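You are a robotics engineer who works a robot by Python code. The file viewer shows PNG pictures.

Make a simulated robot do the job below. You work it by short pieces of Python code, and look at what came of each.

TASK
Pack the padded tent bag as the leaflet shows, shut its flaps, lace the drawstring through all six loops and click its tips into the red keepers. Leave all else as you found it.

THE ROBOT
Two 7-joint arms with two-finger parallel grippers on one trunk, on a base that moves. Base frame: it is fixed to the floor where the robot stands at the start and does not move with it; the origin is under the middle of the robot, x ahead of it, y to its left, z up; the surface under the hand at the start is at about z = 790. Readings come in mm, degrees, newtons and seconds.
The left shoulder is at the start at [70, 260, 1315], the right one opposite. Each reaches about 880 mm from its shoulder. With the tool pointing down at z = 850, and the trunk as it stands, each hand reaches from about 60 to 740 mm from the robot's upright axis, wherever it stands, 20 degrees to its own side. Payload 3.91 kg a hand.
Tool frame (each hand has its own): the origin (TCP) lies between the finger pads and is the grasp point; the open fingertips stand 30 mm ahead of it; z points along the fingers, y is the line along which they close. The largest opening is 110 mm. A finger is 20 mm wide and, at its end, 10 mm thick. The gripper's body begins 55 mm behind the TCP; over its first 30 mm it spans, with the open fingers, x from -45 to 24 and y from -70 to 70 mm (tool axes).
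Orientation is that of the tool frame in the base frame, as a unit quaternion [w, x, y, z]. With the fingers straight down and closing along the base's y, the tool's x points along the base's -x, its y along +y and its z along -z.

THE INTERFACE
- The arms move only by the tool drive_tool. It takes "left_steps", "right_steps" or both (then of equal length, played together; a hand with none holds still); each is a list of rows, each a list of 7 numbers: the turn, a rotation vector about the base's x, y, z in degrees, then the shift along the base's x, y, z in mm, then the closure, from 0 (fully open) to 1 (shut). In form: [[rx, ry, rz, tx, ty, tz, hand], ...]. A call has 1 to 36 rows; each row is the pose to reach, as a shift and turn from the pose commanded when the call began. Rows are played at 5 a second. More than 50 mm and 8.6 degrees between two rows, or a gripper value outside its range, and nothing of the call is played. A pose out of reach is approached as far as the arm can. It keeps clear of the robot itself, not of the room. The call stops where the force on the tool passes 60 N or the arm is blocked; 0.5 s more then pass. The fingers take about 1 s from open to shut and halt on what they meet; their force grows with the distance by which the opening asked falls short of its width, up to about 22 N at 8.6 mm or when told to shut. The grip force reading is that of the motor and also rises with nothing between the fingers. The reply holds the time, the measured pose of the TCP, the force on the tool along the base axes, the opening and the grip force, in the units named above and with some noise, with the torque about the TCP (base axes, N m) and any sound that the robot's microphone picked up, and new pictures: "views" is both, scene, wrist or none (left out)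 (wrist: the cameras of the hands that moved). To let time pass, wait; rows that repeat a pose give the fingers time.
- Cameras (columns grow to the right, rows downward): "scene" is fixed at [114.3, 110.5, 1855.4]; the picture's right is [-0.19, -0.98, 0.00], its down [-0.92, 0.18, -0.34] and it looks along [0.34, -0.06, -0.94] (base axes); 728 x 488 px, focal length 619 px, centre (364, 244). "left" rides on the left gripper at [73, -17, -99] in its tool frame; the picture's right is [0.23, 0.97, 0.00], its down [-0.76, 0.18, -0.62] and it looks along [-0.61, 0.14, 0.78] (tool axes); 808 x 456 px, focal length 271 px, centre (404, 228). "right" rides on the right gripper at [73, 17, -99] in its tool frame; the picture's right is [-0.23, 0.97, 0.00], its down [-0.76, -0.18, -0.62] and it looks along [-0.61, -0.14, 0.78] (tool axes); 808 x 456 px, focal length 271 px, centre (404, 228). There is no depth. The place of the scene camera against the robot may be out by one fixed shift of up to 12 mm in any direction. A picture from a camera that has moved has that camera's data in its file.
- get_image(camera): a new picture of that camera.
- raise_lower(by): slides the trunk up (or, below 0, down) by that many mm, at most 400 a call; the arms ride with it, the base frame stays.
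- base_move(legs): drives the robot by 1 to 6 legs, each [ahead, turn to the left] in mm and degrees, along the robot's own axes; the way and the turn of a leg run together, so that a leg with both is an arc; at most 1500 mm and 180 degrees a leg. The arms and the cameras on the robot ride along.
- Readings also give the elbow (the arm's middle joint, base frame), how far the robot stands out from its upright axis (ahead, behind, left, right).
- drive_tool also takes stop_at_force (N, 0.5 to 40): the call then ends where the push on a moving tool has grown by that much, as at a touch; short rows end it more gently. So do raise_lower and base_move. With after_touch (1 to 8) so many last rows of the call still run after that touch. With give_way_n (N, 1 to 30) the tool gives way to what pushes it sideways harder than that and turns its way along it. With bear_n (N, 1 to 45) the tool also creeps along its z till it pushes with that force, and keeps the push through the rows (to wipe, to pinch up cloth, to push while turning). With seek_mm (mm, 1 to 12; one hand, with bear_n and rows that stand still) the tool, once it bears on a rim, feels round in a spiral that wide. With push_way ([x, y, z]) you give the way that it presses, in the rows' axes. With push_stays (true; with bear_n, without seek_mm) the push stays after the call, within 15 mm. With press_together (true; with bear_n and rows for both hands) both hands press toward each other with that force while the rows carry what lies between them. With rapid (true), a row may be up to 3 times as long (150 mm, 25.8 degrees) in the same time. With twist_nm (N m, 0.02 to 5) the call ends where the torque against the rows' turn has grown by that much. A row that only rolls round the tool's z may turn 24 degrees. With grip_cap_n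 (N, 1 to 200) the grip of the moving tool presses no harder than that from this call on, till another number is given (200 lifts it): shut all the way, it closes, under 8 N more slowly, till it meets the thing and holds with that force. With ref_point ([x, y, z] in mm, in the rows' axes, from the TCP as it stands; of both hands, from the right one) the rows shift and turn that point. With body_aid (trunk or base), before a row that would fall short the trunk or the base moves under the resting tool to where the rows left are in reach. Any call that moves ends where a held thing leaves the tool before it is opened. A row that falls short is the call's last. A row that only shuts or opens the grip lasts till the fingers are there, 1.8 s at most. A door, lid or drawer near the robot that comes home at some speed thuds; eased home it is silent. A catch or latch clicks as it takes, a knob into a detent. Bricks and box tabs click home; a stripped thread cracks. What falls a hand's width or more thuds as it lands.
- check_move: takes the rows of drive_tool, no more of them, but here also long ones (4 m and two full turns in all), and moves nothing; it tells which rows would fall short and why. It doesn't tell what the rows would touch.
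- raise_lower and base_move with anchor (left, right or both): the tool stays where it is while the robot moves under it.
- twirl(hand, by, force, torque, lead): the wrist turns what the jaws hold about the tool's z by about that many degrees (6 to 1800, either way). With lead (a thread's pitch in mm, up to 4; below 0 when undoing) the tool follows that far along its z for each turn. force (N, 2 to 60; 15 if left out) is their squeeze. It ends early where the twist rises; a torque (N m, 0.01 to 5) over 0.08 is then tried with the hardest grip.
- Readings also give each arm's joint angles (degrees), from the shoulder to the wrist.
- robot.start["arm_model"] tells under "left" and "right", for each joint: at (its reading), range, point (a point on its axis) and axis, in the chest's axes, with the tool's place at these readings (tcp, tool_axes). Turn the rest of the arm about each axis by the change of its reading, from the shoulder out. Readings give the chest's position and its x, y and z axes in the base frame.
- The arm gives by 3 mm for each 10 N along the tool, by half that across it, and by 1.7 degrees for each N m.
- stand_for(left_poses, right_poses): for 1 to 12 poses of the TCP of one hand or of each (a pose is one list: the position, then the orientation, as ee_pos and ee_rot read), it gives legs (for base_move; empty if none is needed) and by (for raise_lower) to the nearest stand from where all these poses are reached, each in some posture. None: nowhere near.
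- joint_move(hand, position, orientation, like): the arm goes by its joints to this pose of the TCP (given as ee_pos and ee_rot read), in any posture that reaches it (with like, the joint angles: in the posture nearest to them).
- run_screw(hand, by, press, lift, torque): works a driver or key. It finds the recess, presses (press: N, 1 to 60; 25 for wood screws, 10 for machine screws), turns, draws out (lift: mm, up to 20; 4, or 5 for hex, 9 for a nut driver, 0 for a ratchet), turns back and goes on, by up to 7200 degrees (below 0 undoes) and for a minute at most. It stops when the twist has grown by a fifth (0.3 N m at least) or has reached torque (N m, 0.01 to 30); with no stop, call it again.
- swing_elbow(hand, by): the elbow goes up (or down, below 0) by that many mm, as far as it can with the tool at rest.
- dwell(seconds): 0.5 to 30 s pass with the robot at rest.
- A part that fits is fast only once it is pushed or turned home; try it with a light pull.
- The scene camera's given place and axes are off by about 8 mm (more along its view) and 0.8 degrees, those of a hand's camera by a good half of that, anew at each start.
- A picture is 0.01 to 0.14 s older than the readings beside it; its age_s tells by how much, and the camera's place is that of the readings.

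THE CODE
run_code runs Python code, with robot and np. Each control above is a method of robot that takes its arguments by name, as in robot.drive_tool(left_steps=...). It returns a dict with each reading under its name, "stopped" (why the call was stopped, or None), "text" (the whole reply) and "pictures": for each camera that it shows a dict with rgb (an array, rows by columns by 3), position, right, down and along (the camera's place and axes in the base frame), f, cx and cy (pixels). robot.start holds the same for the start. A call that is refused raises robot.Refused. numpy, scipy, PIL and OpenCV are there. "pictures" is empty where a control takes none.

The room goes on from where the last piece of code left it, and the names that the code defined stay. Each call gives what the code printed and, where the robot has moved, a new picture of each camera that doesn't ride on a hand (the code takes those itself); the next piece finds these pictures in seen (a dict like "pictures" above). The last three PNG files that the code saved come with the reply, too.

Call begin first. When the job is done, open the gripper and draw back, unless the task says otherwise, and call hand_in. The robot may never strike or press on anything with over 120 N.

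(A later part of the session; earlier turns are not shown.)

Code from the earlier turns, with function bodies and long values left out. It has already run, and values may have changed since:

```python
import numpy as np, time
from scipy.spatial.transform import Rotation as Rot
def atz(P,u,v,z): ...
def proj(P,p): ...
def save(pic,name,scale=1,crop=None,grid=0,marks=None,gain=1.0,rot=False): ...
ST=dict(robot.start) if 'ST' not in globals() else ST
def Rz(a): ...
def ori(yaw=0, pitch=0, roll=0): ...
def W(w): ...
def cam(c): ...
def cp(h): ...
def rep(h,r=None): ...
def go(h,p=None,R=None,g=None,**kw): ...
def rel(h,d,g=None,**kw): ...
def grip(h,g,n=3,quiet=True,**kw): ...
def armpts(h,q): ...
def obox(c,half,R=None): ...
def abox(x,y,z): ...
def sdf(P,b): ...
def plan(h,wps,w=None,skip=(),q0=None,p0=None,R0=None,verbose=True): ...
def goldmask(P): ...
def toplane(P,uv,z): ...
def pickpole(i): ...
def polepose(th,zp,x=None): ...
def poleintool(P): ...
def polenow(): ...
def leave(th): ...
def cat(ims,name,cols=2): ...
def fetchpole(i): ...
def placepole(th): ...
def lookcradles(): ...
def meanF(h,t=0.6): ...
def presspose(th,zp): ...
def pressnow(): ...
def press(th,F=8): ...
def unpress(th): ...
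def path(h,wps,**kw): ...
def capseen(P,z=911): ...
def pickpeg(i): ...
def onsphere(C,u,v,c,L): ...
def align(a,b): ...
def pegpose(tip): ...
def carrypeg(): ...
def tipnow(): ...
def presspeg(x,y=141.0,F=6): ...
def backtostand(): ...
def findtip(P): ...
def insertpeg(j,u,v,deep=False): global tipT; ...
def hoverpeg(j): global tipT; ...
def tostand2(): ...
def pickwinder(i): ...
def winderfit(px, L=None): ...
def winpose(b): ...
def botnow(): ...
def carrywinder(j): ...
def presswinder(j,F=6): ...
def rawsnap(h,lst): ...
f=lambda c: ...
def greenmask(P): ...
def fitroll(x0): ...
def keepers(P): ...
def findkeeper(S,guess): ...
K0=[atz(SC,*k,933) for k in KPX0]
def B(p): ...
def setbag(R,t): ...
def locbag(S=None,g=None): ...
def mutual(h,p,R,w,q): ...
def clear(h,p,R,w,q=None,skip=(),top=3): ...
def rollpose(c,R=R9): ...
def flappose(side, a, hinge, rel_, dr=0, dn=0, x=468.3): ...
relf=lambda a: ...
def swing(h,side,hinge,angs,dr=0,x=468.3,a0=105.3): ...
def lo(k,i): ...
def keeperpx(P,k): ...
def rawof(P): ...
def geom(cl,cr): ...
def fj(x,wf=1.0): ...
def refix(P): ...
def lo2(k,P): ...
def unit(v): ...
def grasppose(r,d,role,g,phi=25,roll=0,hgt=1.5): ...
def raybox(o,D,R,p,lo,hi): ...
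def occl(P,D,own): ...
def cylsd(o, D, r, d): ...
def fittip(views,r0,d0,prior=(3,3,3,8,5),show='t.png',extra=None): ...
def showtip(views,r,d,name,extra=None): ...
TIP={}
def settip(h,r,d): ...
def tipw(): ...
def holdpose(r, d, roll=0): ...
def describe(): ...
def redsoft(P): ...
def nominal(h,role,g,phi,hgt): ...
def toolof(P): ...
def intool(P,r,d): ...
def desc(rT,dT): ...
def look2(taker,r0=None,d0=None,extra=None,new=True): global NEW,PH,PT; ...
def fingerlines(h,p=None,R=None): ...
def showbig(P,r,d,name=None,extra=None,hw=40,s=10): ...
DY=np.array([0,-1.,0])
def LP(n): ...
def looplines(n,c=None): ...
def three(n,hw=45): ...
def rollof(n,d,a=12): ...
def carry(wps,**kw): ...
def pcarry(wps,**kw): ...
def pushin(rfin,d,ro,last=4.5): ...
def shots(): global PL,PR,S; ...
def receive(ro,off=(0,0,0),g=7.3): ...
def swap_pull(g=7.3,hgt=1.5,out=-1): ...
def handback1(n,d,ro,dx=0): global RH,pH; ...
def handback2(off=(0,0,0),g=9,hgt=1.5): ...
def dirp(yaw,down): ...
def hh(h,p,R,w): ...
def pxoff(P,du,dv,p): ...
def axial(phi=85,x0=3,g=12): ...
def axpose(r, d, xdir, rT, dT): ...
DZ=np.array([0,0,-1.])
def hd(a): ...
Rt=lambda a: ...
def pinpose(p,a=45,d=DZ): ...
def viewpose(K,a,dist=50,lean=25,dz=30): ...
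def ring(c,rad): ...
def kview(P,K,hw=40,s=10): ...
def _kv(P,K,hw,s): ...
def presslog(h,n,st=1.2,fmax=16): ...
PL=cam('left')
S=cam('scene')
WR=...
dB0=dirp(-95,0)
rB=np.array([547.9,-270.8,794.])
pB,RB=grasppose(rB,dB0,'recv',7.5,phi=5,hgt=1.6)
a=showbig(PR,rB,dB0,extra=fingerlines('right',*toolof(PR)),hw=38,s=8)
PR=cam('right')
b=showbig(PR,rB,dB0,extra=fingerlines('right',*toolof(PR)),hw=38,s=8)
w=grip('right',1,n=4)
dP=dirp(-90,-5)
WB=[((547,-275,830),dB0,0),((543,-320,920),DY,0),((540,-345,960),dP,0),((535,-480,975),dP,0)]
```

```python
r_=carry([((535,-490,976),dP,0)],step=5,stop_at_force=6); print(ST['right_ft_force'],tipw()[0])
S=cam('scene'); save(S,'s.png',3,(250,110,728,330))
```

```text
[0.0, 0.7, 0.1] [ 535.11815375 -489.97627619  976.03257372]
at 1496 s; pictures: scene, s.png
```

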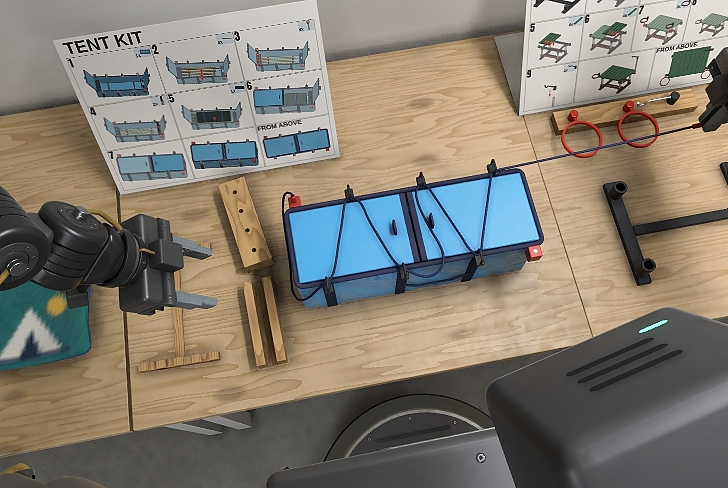

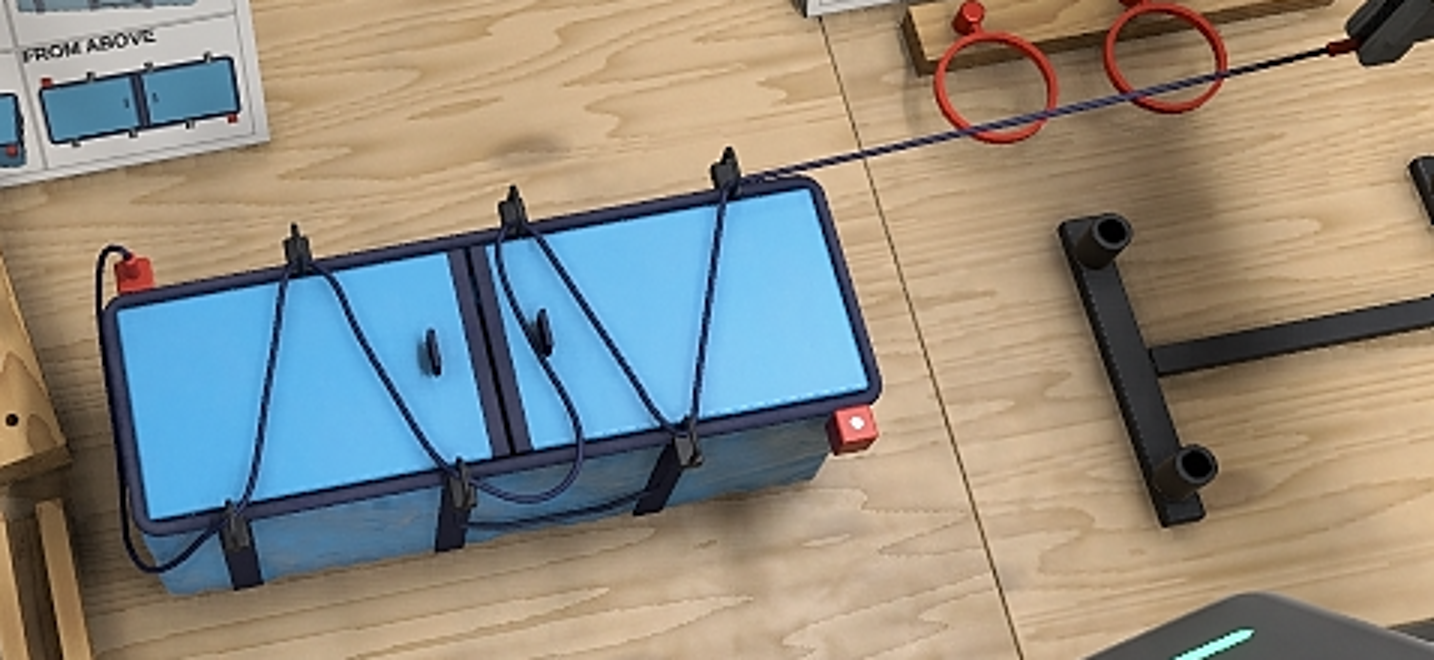

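```python
pcarry([((532,-545,982),dP,0)])
r_=carry([((532,-542,982),dP,0)],step=4,stop_at_force=5); print(ST['right_ft_force'],tipw()[0])
S=cam('scene'); save(S,'s.png',3,(250,110,728,330))
```

```text
[ 532. -570. 1012.] ikerr 0.0 [  92   54 -122   66  -62   13   15] [(128.7, 'finger', 'kit'), (184.5, 'finger', 'leaf2'), (187.7, 'finger', 'table')]
[0.2, 0.3, -0.4] [ 532.01815375 -542.07627619  982.01590706]
at 1499 s; pictures: scene, s.png
```

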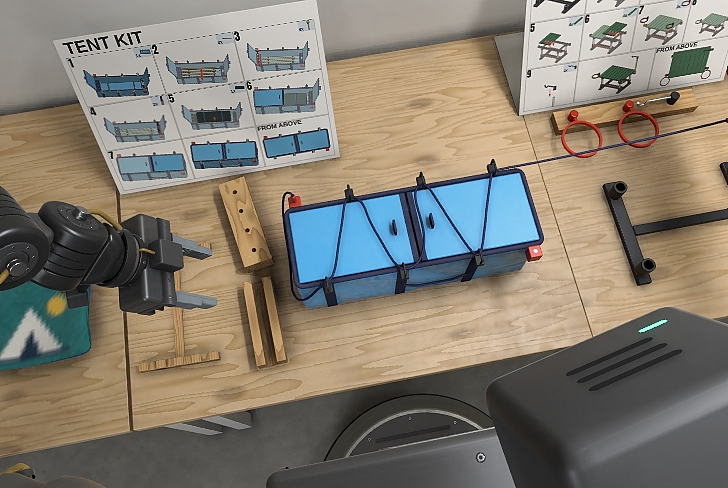

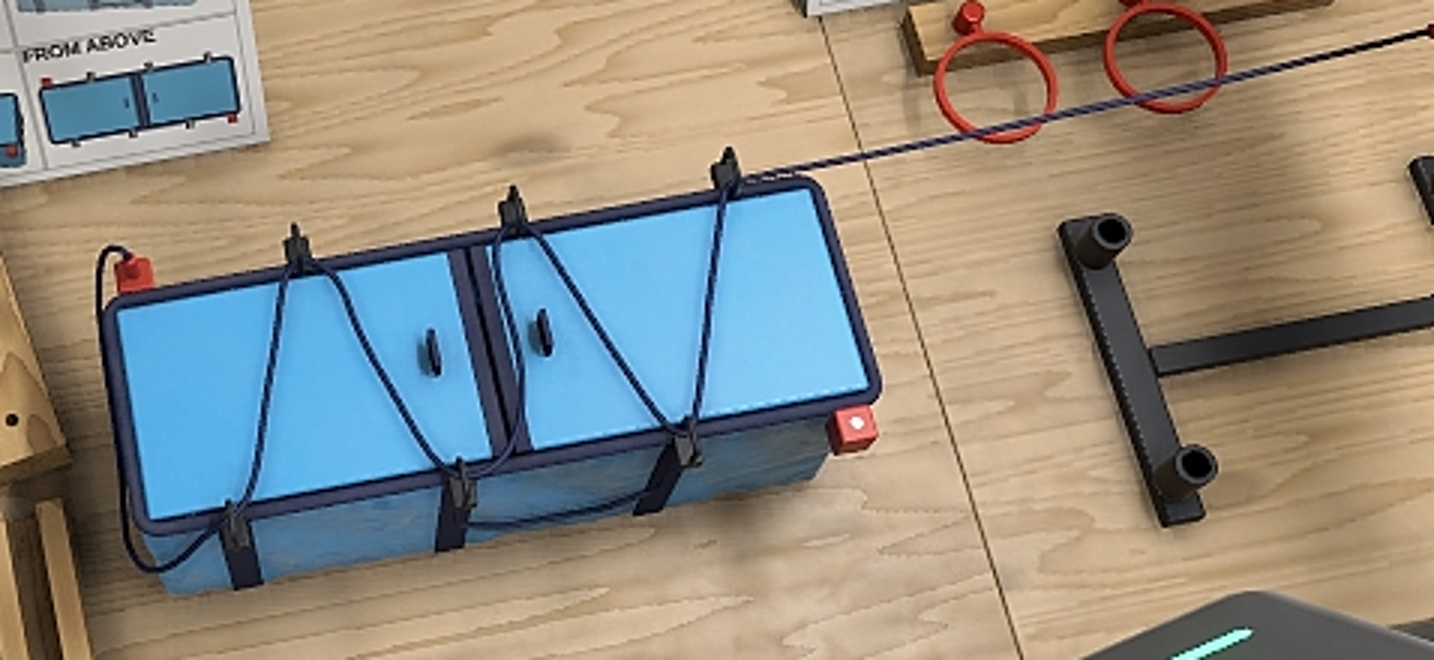

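```python
r_=carry([((531,-557,983.5),dP,0)],step=3,stop_at_force=4); print(ST['right_ft_force'],tipw()[0])
S=cam('scene'); save(S,'s.png',3,(250,110,728,330)); locbag(S)
KR=np.array([390.4,-200.2,934.8])
dH=dirp(-90,35); rH=np.array([450,-215,1030.])
pcarry([((520,-450,1060),DY,0),((490,-300,1060),dirp(-90,15),0),(rH,dH,0)])
for phi,x0 in ((90,2),(80,1),(65,-2)):
    rT,dT=axial(phi,x0,11.5); pH,RH=axpose(rH,dH,(0,0,-1),rT,dT); print('phi',phi)
    q=plan('left',[(pH+[0,200,50],RH),(pH,RH)],w=20)
    for a in (90,135):
        plan('left',[axpose(KR+[10,0,80],DZ,hd(a),rT,dT),axpose(KR+[0,0,22],DZ,hd(a),rT,dT)],w=8,q0=q,p0=pH,R0=RH)
```

```text
[-0.6, 1.0, -0.2] [ 530.8623484  -556.80961626  983.49923835]
code87:13: RuntimeWarning: invalid value encountered in scalar divide
  yy,xx=np.mgrid[:29,:29]; return u-14+(wt*xx).sum()/wt.sum(),v-14+(wt*yy).sum()/wt.sum()
bag yaw nan shift [nan nan  0.] len nan
[ 520. -477. 1087.] ikerr 0.0 [ 101   57 -115   86  -72   11   29] [(204.4, 'finger', 'table'), (nan, 'finger', 'wallN'), (nan, 'finger', 'wallF')]
[ 490. -333. 1079.] ikerr 0.0 [  94   57 -107  105  -61   12   49] [(256.9, 'finger', 'table'), (nan, 'finger', 'wallN'), (nan, 'finger', 'wallF')]
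[ 450. -253. 1037.] ikerr 0.0 [  79   59 -104  110  -40   14   49] [(216.5, 'finger', 'table'), (nan, 'finger', 'wallN'), (nan, 'finger', 'wallF')]
phi 90
[ 450.   -1. 1092.] ikerr 0.0 [ 70  33 -90 113 -33  -2  68] [(259.0, 'finger', 'table'), (nan, 'finger', 'wallN'), (nan, 'finger', 'wallF')]
[ 450. -201. 1042.] ikerr 0.0 [ 65   3 -92  87 -30  -9  66] [(225.9, 'finger', 'table'), (nan, 'finger', 'wallN'), (nan, 'finger', 'wallF')]
[ 400. -202. 1033.] ikerr 42.9 [ 76 -20 -90  74 -81 -14  91] [(212.3, 'finger', 'table'), (nan, 'finger', 'wallN'), (nan, 'finger', 'wallF')]
[ 390. -202.  975.] ikerr 42.8 [ 65 -20 -87  69 -81 -26  84] [(154.3, 'finger', 'table'), (nan, 'finger', 'wallN'), (nan, 'finger', 'wallF')]
[ 402. -202. 1033.] ikerr 42.6 [ 76 -20 -90  73 -81 -14 136] [(211.9, 'finger', 'table'), (nan, 'finger', 'wallN'), (nan, 'finger', 'wallF')]
[ 392. -202.  975.] ikerr 42.5 [ 65 -20 -87  68 -81 -26 128] [(154.3, 'finger', 'table'), (nan, 'finger', 'wallN'), (nan, 'finger', 'wallF')]
phi 80
[ 450.   -4. 1095.] ikerr 0.0 [ 76  29 -91 113 -43  -6  76] [(259.1, 'finger', 'table'), (nan, 'finger', 'wallN'), (nan, 'finger', 'wallF')]
[ 450. -204. 1045.] ikerr 0.0 [ 71  -2 -94  85 -39 -11  75] [(226.0, 'finger', 'table'), (nan, 'finger', 'wallN'), (nan, 'finger', 'wallF')]
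[ 400. -206. 1033.] ikerr 73.4 [ 78 -20 -93  74 -81 -11  93] [(210.4, 'finger', 'table'), (nan, 'finger', 'wallN'), (nan, 'finger', 'wallF')]
[ 390. -206.  975.] ikerr 73.5 [ 68 -20 -91  70 -81 -22  87] [(152.4, 'finger', 'table'), (nan, 'finger', 'wallN'), (nan, 'finger', 'wallF')]
[ 405. -205. 1033.] ikerr 64.6 [ 78 -20 -91  70 -81  -6 135] [(210.4, 'finger', 'table'), (nan, 'finger', 'wallN'), (nan, 'finger', 'wallF')]
[ 395. -205.  975.] ikerr 65.4 [ 68 -20 -89  65 -81 -16 128] [(152.4, 'finger', 'table'), (nan, 'finger', 'wallN'), (nan, 'finger', 'wallF')]
phi 65
[ 450.   -8. 1098.] ikerr 0.0 [ 84  20 -93 111 -57  -7  88] [(259.2, 'finger', 'table'), (nan, 'finger', 'wallN'), (nan, 'finger', 'wallF')]
[ 450. -208. 1048.] ikerr 0.0 [ 79 -11 -97  77 -53  -7  84] [(226.4, 'finger', 'table'), (nan, 'finger', 'wallN'), (nan, 'finger', 'wallF')]
[ 400. -211. 1031.] ikerr 118.9 [ 81 -20 -97  76 -81  -6  96] [(208.9, 'finger', 'table'), (nan, 'finger', 'wallN'), (nan, 'finger', 'wallF')]
[ 390. -211.  973.] ikerr 119.2 [ 71 -20 -96  71 -81 -17  90] [(150.9, 'finger', 'table'), (nan, 'finger', 'wallN'), (nan, 'finger', 'wallF')]
[ 408. -208. 1031.] ikerr 99.3 [ 80 -20 -95  66 -81   7 134] [(208.9, 'finger', 'table'), (nan, 'finger', 'wallN'), (nan, 'finger', 'wallF')]
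[ 398. -208.  973.] ikerr 101.2 [ 71 -20 -93  62 -81  -3 129] [(150.9, 'finger', 'table'), (nan, 'finger', 'wallN'), (nan, 'finger', 'wallF')]
at 1501 s; pictures: scene, s.png
```

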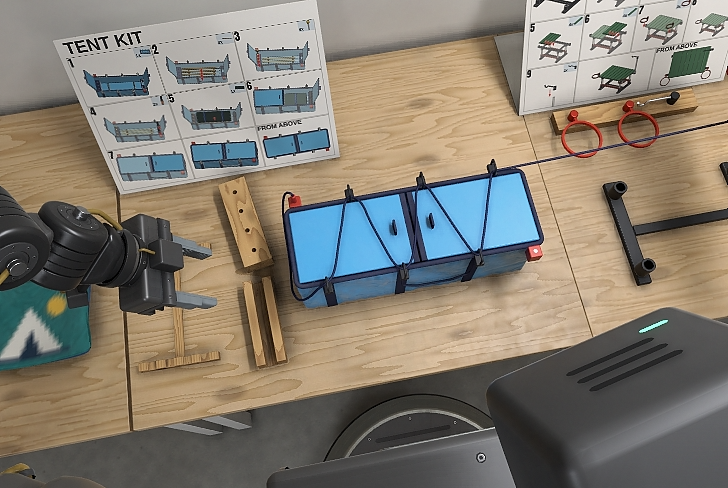

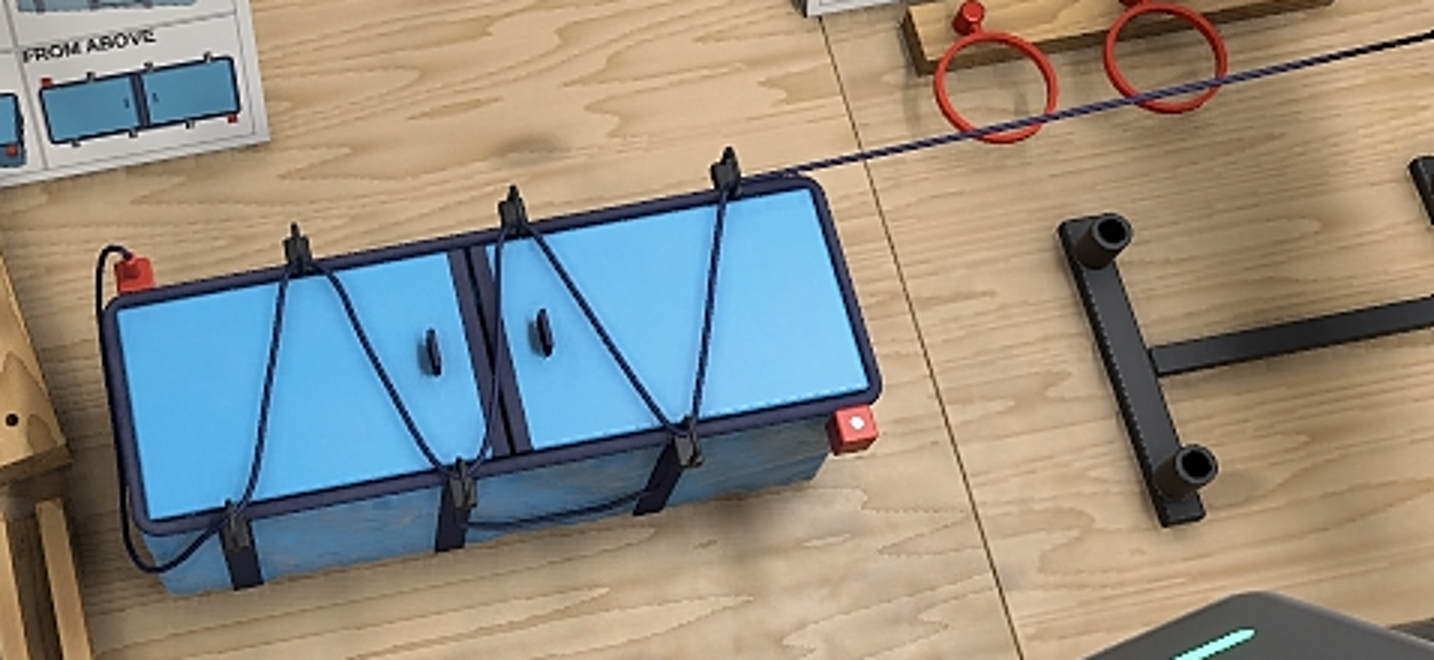

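```python
setbag(Rz(0.05),(-0.2,11.9,0)); print(atz(S,*findkeeper(S,proj(S,KR)),933),B(K0[1]),B(K0[0]))
dH=dirp(-90,25); rH=np.array([450,-205,1030.])
for phi,x0 in ((65,-2),(55,-4)):
    rT,dT=axial(phi,x0,11.5 if phi>60 else 10.5); pH,RH=axpose(rH,dH,(0,0,-1),rT,dT); print('phi',phi)
    q=plan('left',[(pH+[0,200,50],RH),(pH,RH)],w=20)
    for a in (-55,-75):
        pK,RK=axpose(KR+[15,15,85],DZ,hd(a),rT,dT); Rt=lambda a: RK*Rot.from_rotvec([0,0,np.radians(a)])
        A=np.arange(-180,180,5); a0=A[np.argmin([(Rt(x)*RH.inv()).magnitude() for x in A])]; print(a,a0)
        pm=np.array([430,-170,1045.])
        plan('left',[(pm,Rt(a0)),(pm,Rt(a0*2/3)),(pm,Rt(a0/3)),(pK,RK),axpose(KR+[0,0,22],DZ,hd(a),rT,dT)],w=8,q0=q,p0=pH,R0=RH)
```

```text
[ 389.09870542 -198.06670849  933.        ] [ 388.8099923  -198.66505909  933.        ] [545.09507891 160.82020365 933.        ]
phi 65
[ 450.    5. 1097.] ikerr 0.0 [ 79  27 -91 114 -48  -6  80] [(104.6, 'finger', 'N1'), (124.7, 'finger', 'tipA'), (125.1, 'finger', 'lidL')]
[ 450. -195. 1047.] ikerr 0.0 [ 74  -3 -94  85 -44 -11  78] [(84.4, 'finger', 'lidR'), (85.4, 'finger', 'wallR'), (87.7, 'finger', 'keepR')]
-55 -150
[ 430. -170. 1045.] ikerr 0.2 [ 81 -13 -99  91 -65 -27 103] [(78.2, 'finger', 'lidR'), (80.7, 'finger', 'wallN'), (81.1, 'finger', 'keepR')]
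[ 430. -170. 1045.] ikerr 0.2 [  88  -14 -107   92  -57  -22   58] [(77.5, 'finger', 'lidR'), (81.2, 'finger', 'wallN'), (81.5, 'finger', 'N3')]
[ 430. -170. 1045.] ikerr 0.2 [  95  -18 -117   93  -47  -17   14] [(77.6, 'finger', 'lidR'), (80.9, 'finger', 'wallN'), (81.8, 'finger', 'N3')]
[ 399. -176. 1036.] ikerr 0.2 [  94  -20 -117   96  -49  -20  -32] [(70.9, 'finger', 'keepR'), (71.9, 'finger', 'lidR'), (72.9, 'finger', 'wallN')]
[ 384. -191.  973.] ikerr 0.0 [  79  -20 -114   88  -53  -29  -43] [(7.9, 'finger', 'keepR'), (11.2, 'finger', 'wallN'), (13.4, 'finger', 'lidR')]
-75 -165
[ 430. -170. 1045.] ikerr 0.0 [ 80  -9 -98  89 -60 -18  93] [(79.2, 'finger', 'lidR'), (81.0, 'finger', 'wallN'), (81.1, 'finger', 'keepR')]
[ 430. -170. 1045.] ikerr 0.2 [  88  -11 -108   91  -50  -13   44] [(77.5, 'finger', 'lidR'), (81.2, 'finger', 'wallN'), (81.5, 'finger', 'N3')]
[ 430. -170. 1045.] ikerr 0.2 [  96  -14 -118   92  -39   -9   -5] [(77.5, 'finger', 'lidR'), (81.3, 'finger', 'wallN'), (81.5, 'finger', 'N3')]
[ 403. -175. 1036.] ikerr 0.1 [ 101  -20 -127   96  -29  -10  -51] [(71.1, 'finger', 'keepR'), (71.9, 'finger', 'lidR'), (72.9, 'finger', 'wallN')]
[ 388. -190.  973.] ikerr 0.0 [  87  -20 -124   88  -36  -15  -60] [(7.9, 'finger', 'keepR'), (10.0, 'finger', 'wallN'), (10.7, 'finger', 'lidR')]
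phi 55
[ 450.    4. 1100.] ikerr 0.0 [ 84  21 -93 112 -57  -6  87] [(105.5, 'finger', 'N1'), (125.0, 'finger', 'tipA'), (126.4, 'finger', 'lidL')]
[ 450. -196. 1050.] ikerr 0.0 [ 79  -9 -96  80 -53  -8  85] [(85.6, 'finger', 'lidR'), (86.6, 'finger', 'wallR'), (88.8, 'finger', 'keepR')]
-55 -150
[ 430. -170. 1045.] ikerr 0.2 [  79   -8 -101   98  -55  -37  100] [(78.4, 'finger', 'lidR'), (81.6, 'finger', 'keepR'), (81.6, 'finger', 'wallN')]
[ 430. -170. 1045.] ikerr 0.3 [  88  -11 -112   99  -46  -33   57] [(77.6, 'finger', 'lidR'), (81.7, 'finger', 'wallN'), (82.3, 'finger', 'keepR')]
[ 430. -170. 1045.] ikerr 0.3 [  96  -16 -122  100  -36  -29   14] [(77.6, 'finger', 'lidR'), (81.9, 'finger', 'wallN'), (82.7, 'finger', 'keepR')]
[ 397. -174. 1036.] ikerr 0.1 [  97  -20 -124  103  -36  -33  -29] [(71.9, 'finger', 'keepR'), (72.9, 'finger', 'lidR'), (73.9, 'finger', 'wallN')]
[ 382. -189.  973.] ikerr 0.3 [  83  -20 -124   95  -37  -38  -40] [(8.9, 'finger', 'keepR'), (11.5, 'finger', 'wallN'), (13.3, 'finger', 'lidR')]
-75 -165
[ 430. -170. 1045.] ikerr 0.2 [ 77  -3 -98  96 -49 -25  87] [(79.8, 'finger', 'lidR'), (81.3, 'finger', 'keepR'), (81.9, 'finger', 'wallN')]
[ 430. -170. 1045.] ikerr 0.2 [  86   -6 -110   97  -38  -21   39] [(77.6, 'finger', 'lidR'), (81.6, 'finger', 'wallN'), (82.4, 'finger', 'keepR')]
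[ 430. -170. 1045.] ikerr 0.3 [  94  -10 -121   98  -27  -18   -9] [(77.6, 'finger', 'lidR'), (81.8, 'finger', 'wallN'), (82.6, 'finger', 'keepR')]
[ 402. -172. 1036.] ikerr 0.0 [ 100  -17 -132  102  -17  -20  -54] [(71.9, 'finger', 'keepR'), (72.9, 'finger', 'lidR'), (73.9, 'finger', 'wallN')]
[ 387. -187.  973.] ikerr 0.1 [  91  -20 -135   95  -15  -23  -59] [(8.9, 'finger', 'keepR'), (10.9, 'finger', 'wallN'), (11.2, 'finger', 'lidR')]
at 1501 s; pictures: none, as the robot has not moved
```

```python
rT,dT=axial(58,-3,10.5)
dH=dirp(-90,25); rH=np.array([455,-225,1030.])
WB=[((525,-470,1080),DY,0),((495,-320,1090),dirp(-90,15),0),(rH,dH,0)]
pcarry(WB); carry(WB,step=20)
r,d=tipw(); pH,RH=axpose(r,d,(0,0,-1),rT,dT); print(hh('left',pH,RH,20))
WL=[(pH+[0,200,60],RH,W(22)),(pH-dH*60+[0,0,10],RH),(pH-dH*18+[0,0,3],RH)]
plan('left',WL+[(pH,RH)],w=22)
path('left',WL,step=25)
shots(); three(None); cat([save(PL,None,1,gain=1.3),save(PR,None,1,gain=1.3)],'a.png',2)
```

```text
[ 525. -497. 1107.] ikerr 0.0 [ 104   57 -116   82  -74   14   25] [(148.7, 'finger', 'kit'), (197.5, 'finger', 'leaf2'), (203.5, 'body', 'leaf2')]
[ 495. -353. 1109.] ikerr 0.0 [  98   58 -107  103  -65   16   47] [(196.4, 'finger', 'wallR'), (198.2, 'finger', 'lidR'), (198.5, 'finger', 'wallF')]
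[ 455. -261. 1043.] ikerr 0.0 [  85   56 -105  112  -48    8   54] [(92.0, 'finger', 'wallR'), (93.1, 'finger', 'lidR'), (98.7, 'finger', 'wallN')]
[(3.1, 'finger', 'finger'), (26.9, 'body', 'body'), (51.5, 'finger', 'body'), (57.9, 'body', 'finger')]
[ 455.  -16. 1109.] ikerr 0.0 [ 84  20 -93 110 -54  -6  86] [(109.7, 'finger', 'N1'), (126.8, 'finger', 'tipA'), (130.7, 'finger', 'lidL')]
[ 455. -161. 1084.] ikerr 0.0 [ 82  -2 -94  90 -52  -8  87] [(65.8, 'hand', 'other'), (111.5, 'finger', 'F3'), (117.6, 'finger', 'N3')]
[ 455. -199. 1060.] ikerr 0.0 [ 79  -8 -96  81 -50  -7  83] [(20.6, 'hand', 'other'), (96.0, 'finger', 'lidR'), (96.6, 'finger', 'F3')]
[ 455. -216. 1049.] ikerr 0.0 [ 78 -11 -97  77 -49  -7  82] [(3.5, 'hand', 'other'), (87.1, 'finger', 'lidR'), (87.4, 'finger', 'wallR')]
at 1511 s; pictures: scene, t.png, a.png
```

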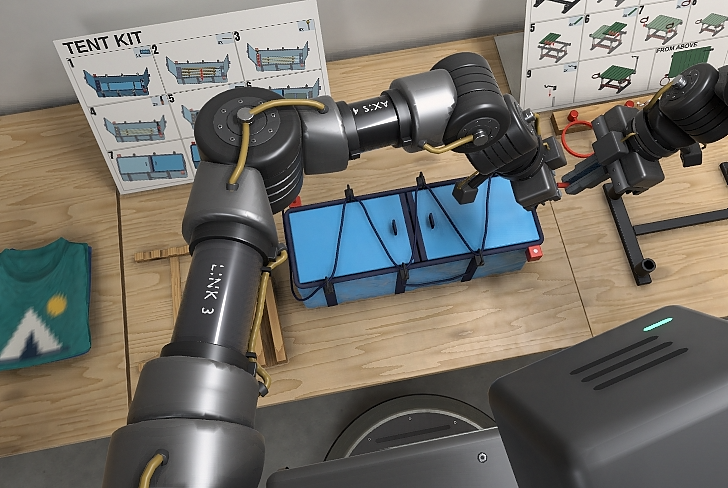

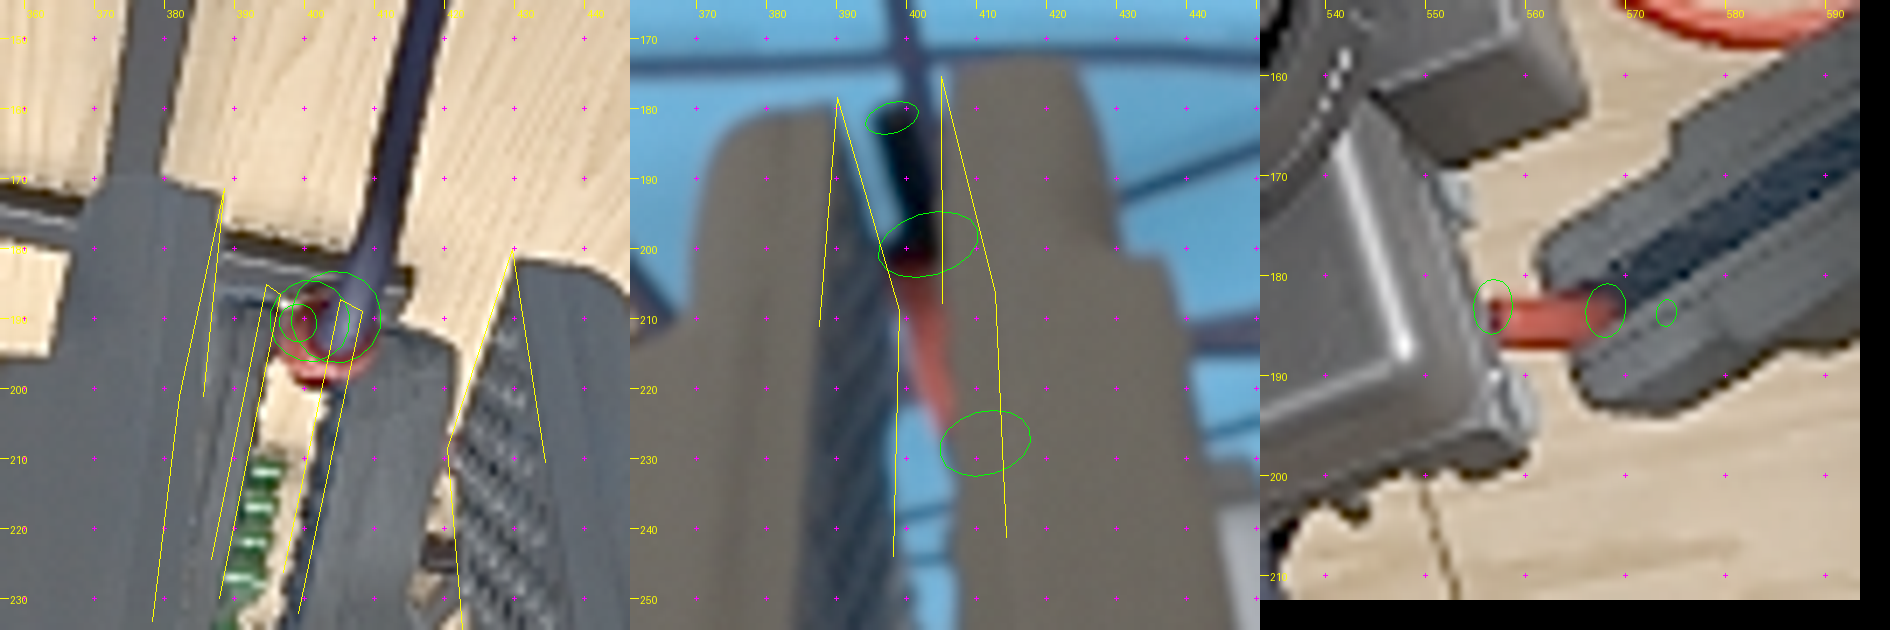

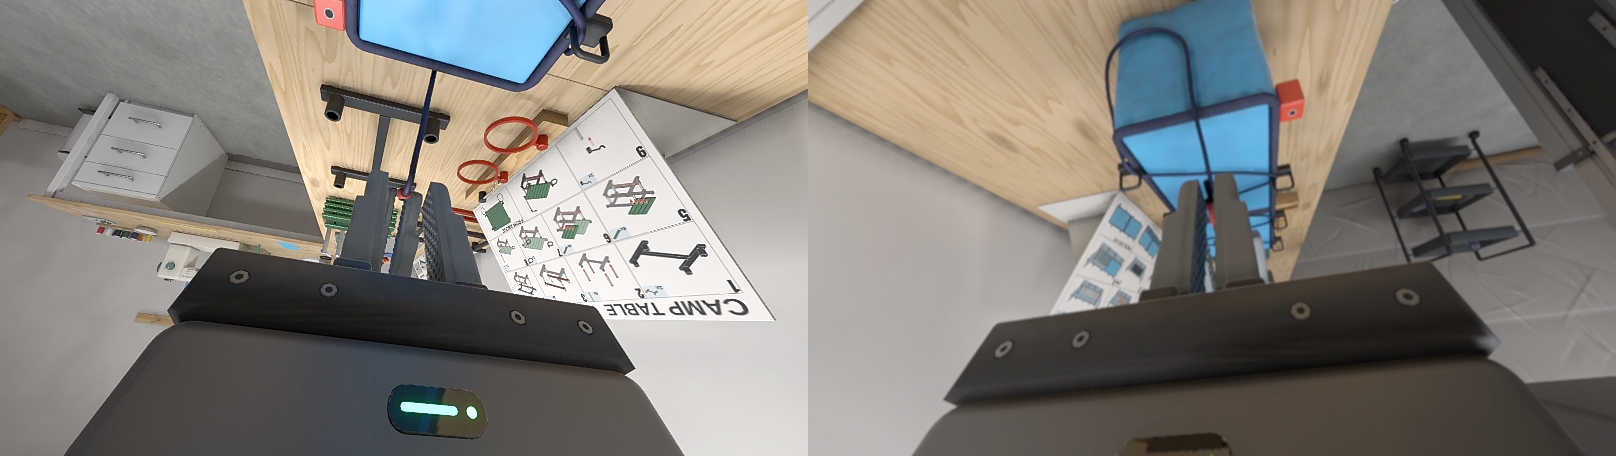

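```python
r,d=tipw(); r2=r+pxoff(PL,0.2,1.9,r); print(r2-r)
rT,dT=axial(58,-5,10); pH,RH=axpose(r2,d,(0,0,-1),rT,dT); print(hh('left',pH,RH,7))
r_=go('left',pH,RH,g=W(18),step=3,stop_at_force=4); print(meanF('left',0.5),ST['right_ft_force'])
shots(); three(None)
```

```text
[ 0.3313342  -0.3327348   1.07572562]
[(3.1, 'finger', 'finger'), (28.7, 'body', 'body'), (53.2, 'finger', 'body'), (59.5, 'body', 'finger')]
[-0.3 -0.4  0.9] [-0.4, -0.3, -0.6]
at 1513 s; pictures: scene, t.png
```

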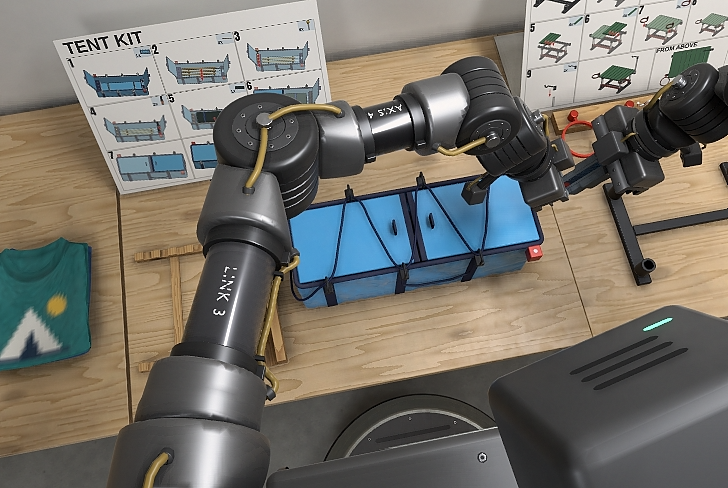

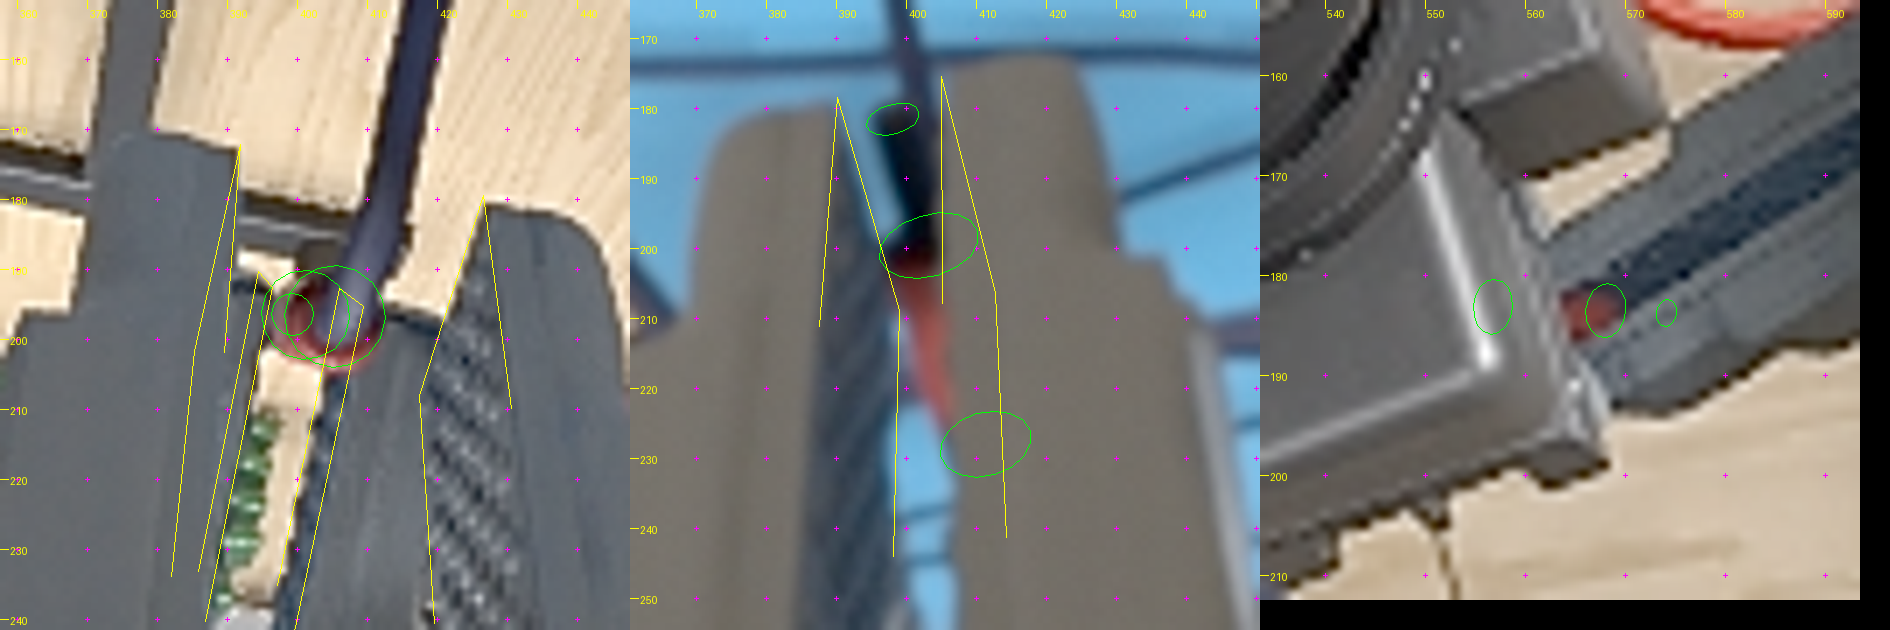

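```python
w=grip('left',1,n=4); print(w,meanF('left',0.5),ST['right_ft_force'])
assert 5.8<w<7.8
grip('right',W(26),n=3)
TIP.update(h='left',r=rT,d=dT)
rel('right',[0,-25,4],step=8); rel('right',[0,-30,10],step=15)
shots(); three(None); rep('left')
pK,RK=axpose(KR+[20,0,85],DZ,hd(-75),rT,dT); Rt=lambda a: RK*Rot.from_rotvec([0,0,np.radians(a)])
a0=-165; pm=np.array([440,-195,1045.])
WL=[(pm,Rt(a0)),(pm,Rt(a0*2/3)),(pm,Rt(a0/3)),(pK,RK)]
plan('right',[((450,-380,1070),ori(90,30))])
```

```text
6.5 [-1.8  0.3  0.2] [-0.2, -0.5, -1.1]
left pos [ 455.7 -215.5 1047.9] z [-0.01 -0.54 -0.84] F [0.2, -0.6, -0.4] w 6.5 q [ 78 -11 -97  76 -50  -7  82]
[ 450. -380. 1070.] ikerr 0.0 [  91   68 -109  104  -55   20   38] [(75.8, 'hand', 'other'), (150.0, 'finger', 'wallR'), (152.1, 'finger', 'lidR')]
at 1518 s; pictures: scene, t.png
```

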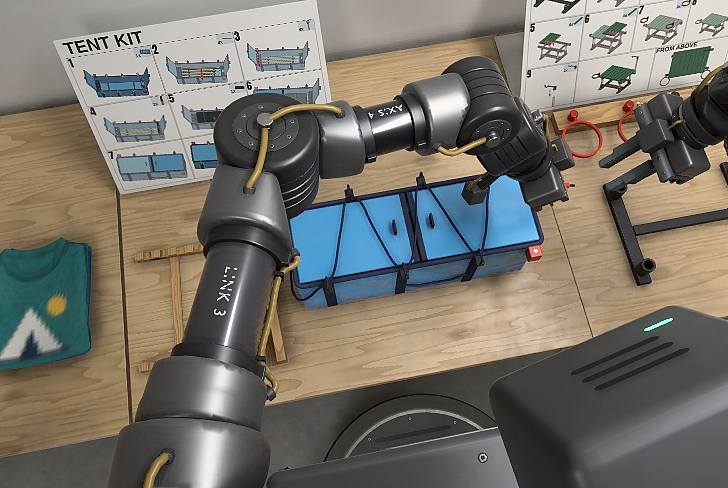

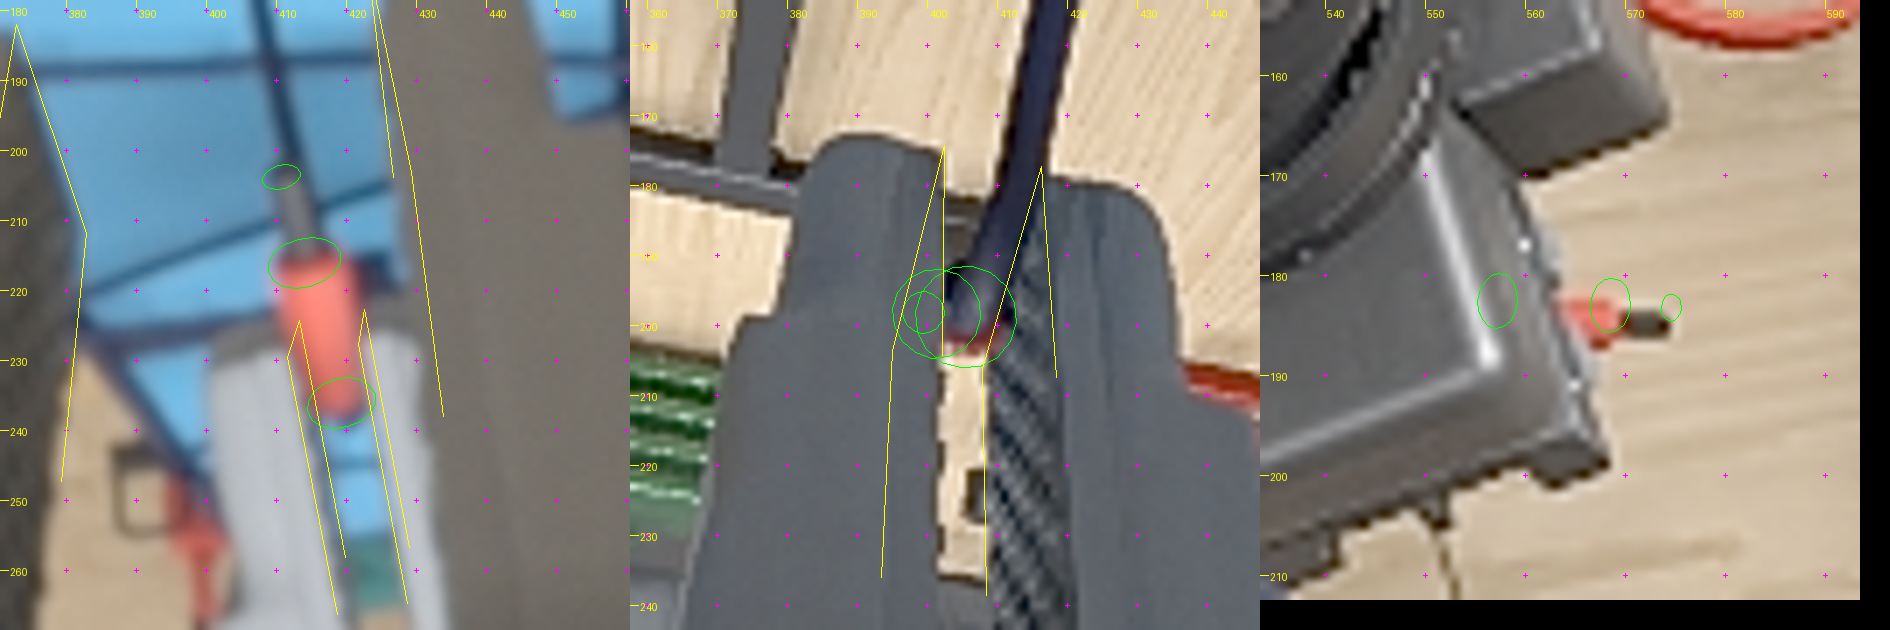

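```python
go('right',(450,-380,1070),ori(90,30),step=25)
WK=[pinpose(KR+[5,0,35],-75),pinpose(KR+[0,0,18],-75)]
plan('left',WL+WK+[pinpose(KR+[0,0,-12],-75)],w=8)
path('left',WL,step=20,astep=6)
path('left',WK,step=10,stop_at_force=5); rep('left')
V1=viewpose(KR,-90,62,34,25); V2=viewpose(KR,-140,75,34,30); V3=viewpose(KR,-30,85,34,45)
for V in (V1,V2,V3): plan('right',[(V[0]+[0,-50,45],V[1]),V],w=60)
save(cam('scene'),'s.png',3,(360,100,700,380))
```

```text
[ 440. -195. 1045.] ikerr 0.1 [ 78  -9 -99  87 -51 -21  87] [(79.5, 'finger', 'lidR'), (80.6, 'finger', 'wallR'), (83.3, 'finger', 'keepR')]
[ 440. -195. 1045.] ikerr 0.3 [  87  -11 -111   89  -40  -15   40] [(77.5, 'finger', 'lidR'), (78.9, 'finger', 'wallR'), (84.6, 'finger', 'wallN')]
[ 440. -195. 1045.] ikerr 0.0 [  95  -15 -123   90  -28  -11   -6] [(77.4, 'finger', 'lidR'), (78.9, 'finger', 'wallR'), (84.8, 'finger', 'wallN')]
[ 407. -189. 1038.] ikerr 0.2 [ 101  -20 -131   96  -20  -15  -52] [(73.2, 'finger', 'keepR'), (74.2, 'finger', 'lidR'), (75.2, 'finger', 'wallN')]
[ 392. -189. 1022.] ikerr 0.0 [  97  -20 -130   97  -22  -18  -53] [(57.2, 'finger', 'keepR'), (58.2, 'finger', 'lidR'), (59.2, 'finger', 'wallN')]
[ 387. -189. 1005.] ikerr 0.0 [  94  -20 -130   96  -22  -20  -55] [(40.2, 'finger', 'keepR'), (41.5, 'finger', 'lidR'), (42.2, 'finger', 'wallN')]
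[ 387. -189.  975.] ikerr 0.1 [  90  -20 -132   93  -21  -20  -59] [(10.2, 'finger', 'keepR'), (12.2, 'finger', 'wallN'), (12.3, 'finger', 'lidR')]
left pos [ 387.3 -188.3 1006.4] z [ 0.13 -0.51 -0.85] F [-1.1, 0.3, -0.3] w 6.6 q [  85  -13 -116   96  -36  -23  -65]
[ 390. -312. 1005.] ikerr 0.0 [  78   68 -108  116  -41    8   43] [(74.2, 'hand', 'other'), (93.8, 'finger', 'wallR'), (95.9, 'finger', 'keepR')]
[ 390. -262.  960.] ikerr 0.0 [  71   60 -109  114  -35    1   45] [(28.3, 'finger', 'wallR'), (31.9, 'finger', 'lidR'), (32.7, 'finger', 'wallN')]
[ 333. -298. 1010.] ikerr 0.1 [  65   77 -112  140  -16  -39   76] [(65.0, 'hand', 'other'), (89.2, 'finger', 'keepR'), (103.7, 'finger', 'wallR')]
[ 333. -248.  965.] ikerr 0.0 [  56   65 -113  136   -5  -48   70] [(44.1, 'hand', 'other'), (48.5, 'finger', 'keepR'), (56.7, 'finger', 'wallR')]
[ 464. -293. 1025.] ikerr 0.0 [  91   35 -121   83  -68   38  -15] [(69.8, 'hand', 'other'), (76.1, 'finger', 'wallR'), (77.7, 'finger', 'lidR')]
[ 464. -243.  980.] ikerr 0.0 [  85   29 -119   80  -64   35  -10] [(16.3, 'finger', 'lidR'), (17.3, 'finger', 'wallR'), (52.2, 'finger', 'wallF')]
at 1529 s; pictures: scene, s.png
```

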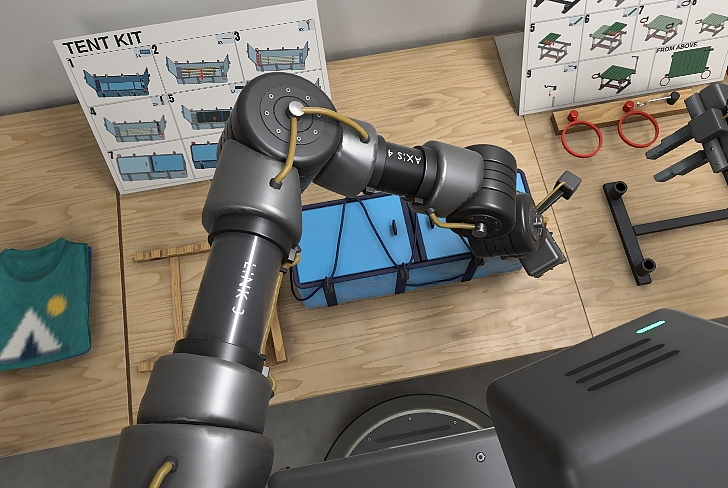

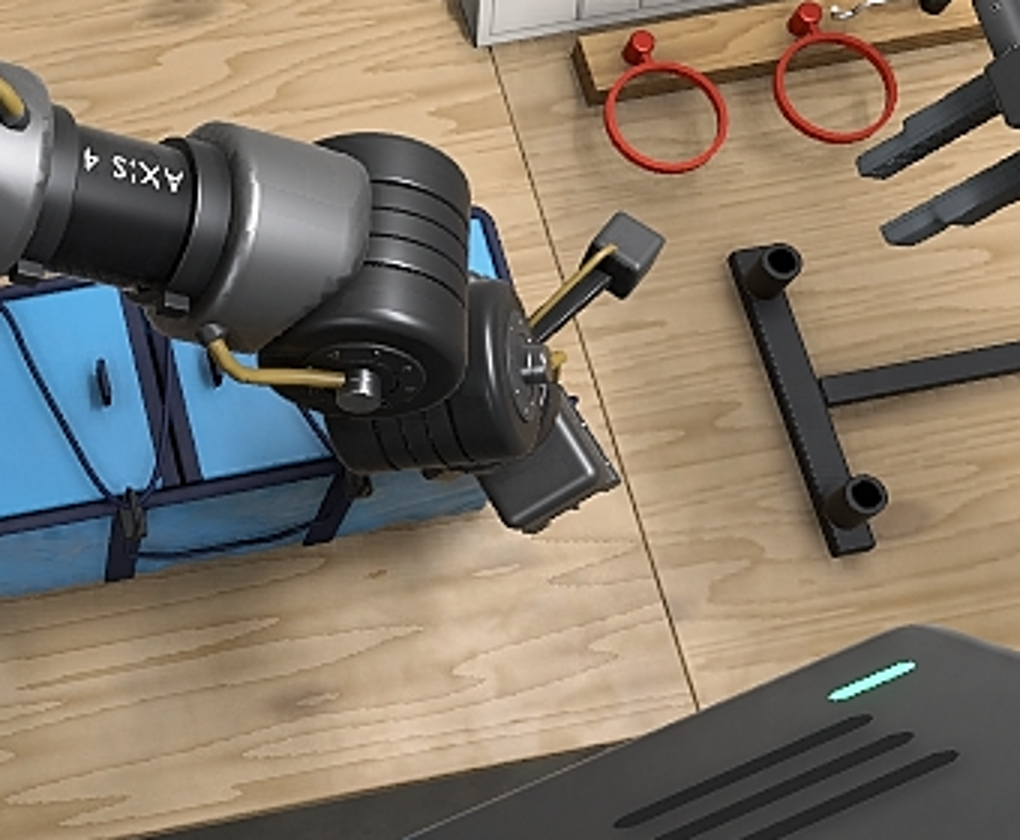

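```python
path('left',[pinpose(KR+[0,0,5],-75)],step=4,stop_at_force=3); rep('left')
V3=viewpose(KR,-40,78,36,40)
WR=[(V3[0]+[0,-50,45],V3[1],W(60)),V3]; plan('right',WR,w=60); path('right',WR,step=20)
PR1=cam('right')
V2=viewpose(KR,-130,65,36,30)
WR=[viewpose(KR,-85,75,36,40),V2]; plan('right',WR,w=60); path('right',WR,step=15,astep=6)
PR2=cam('right')
cat([kview(PR1,KR,28,14),kview(PR2,KR,28,14)],'t.png',2); cat([save(PR1,None,1,gain=1.3),save(PR2,None,1,gain=1.3)],'a.png',2)
```

```text
left pos [ 386.9 -188.2  989.4] z [ 0.13 -0.51 -0.85] F [-0.3, 0.1, 0.5] w 6.6 q [  83  -13 -118   94  -35  -23  -67]
[ 450. -300. 1020.] ikerr 0.0 [  89   42 -118   87  -65   37   -6] [(73.0, 'hand', 'other'), (78.6, 'finger', 'wallR'), (80.7, 'finger', 'lidR')]
[ 450. -250.  975.] ikerr 0.0 [  83   36 -116   84  -60   33   -1] [(13.1, 'finger', 'wallR'), (13.8, 'finger', 'lidR'), (45.8, 'hand', 'other')]
[ 397. -275.  975.] ikerr 0.0 [  72   62 -105  112  -40    9   40] [(17.2, 'finger', 'wallR'), (19.3, 'finger', 'lidR'), (42.2, 'hand', 'other')]
[ 349. -250.  965.] ikerr 0.0 [  54   67 -105  133  -14  -35   67] [(36.9, 'hand', 'other'), (40.3, 'finger', 'keepR'), (41.8, 'finger', 'wallR')]
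at 1537 s; pictures: scene, t.png, a.png
```

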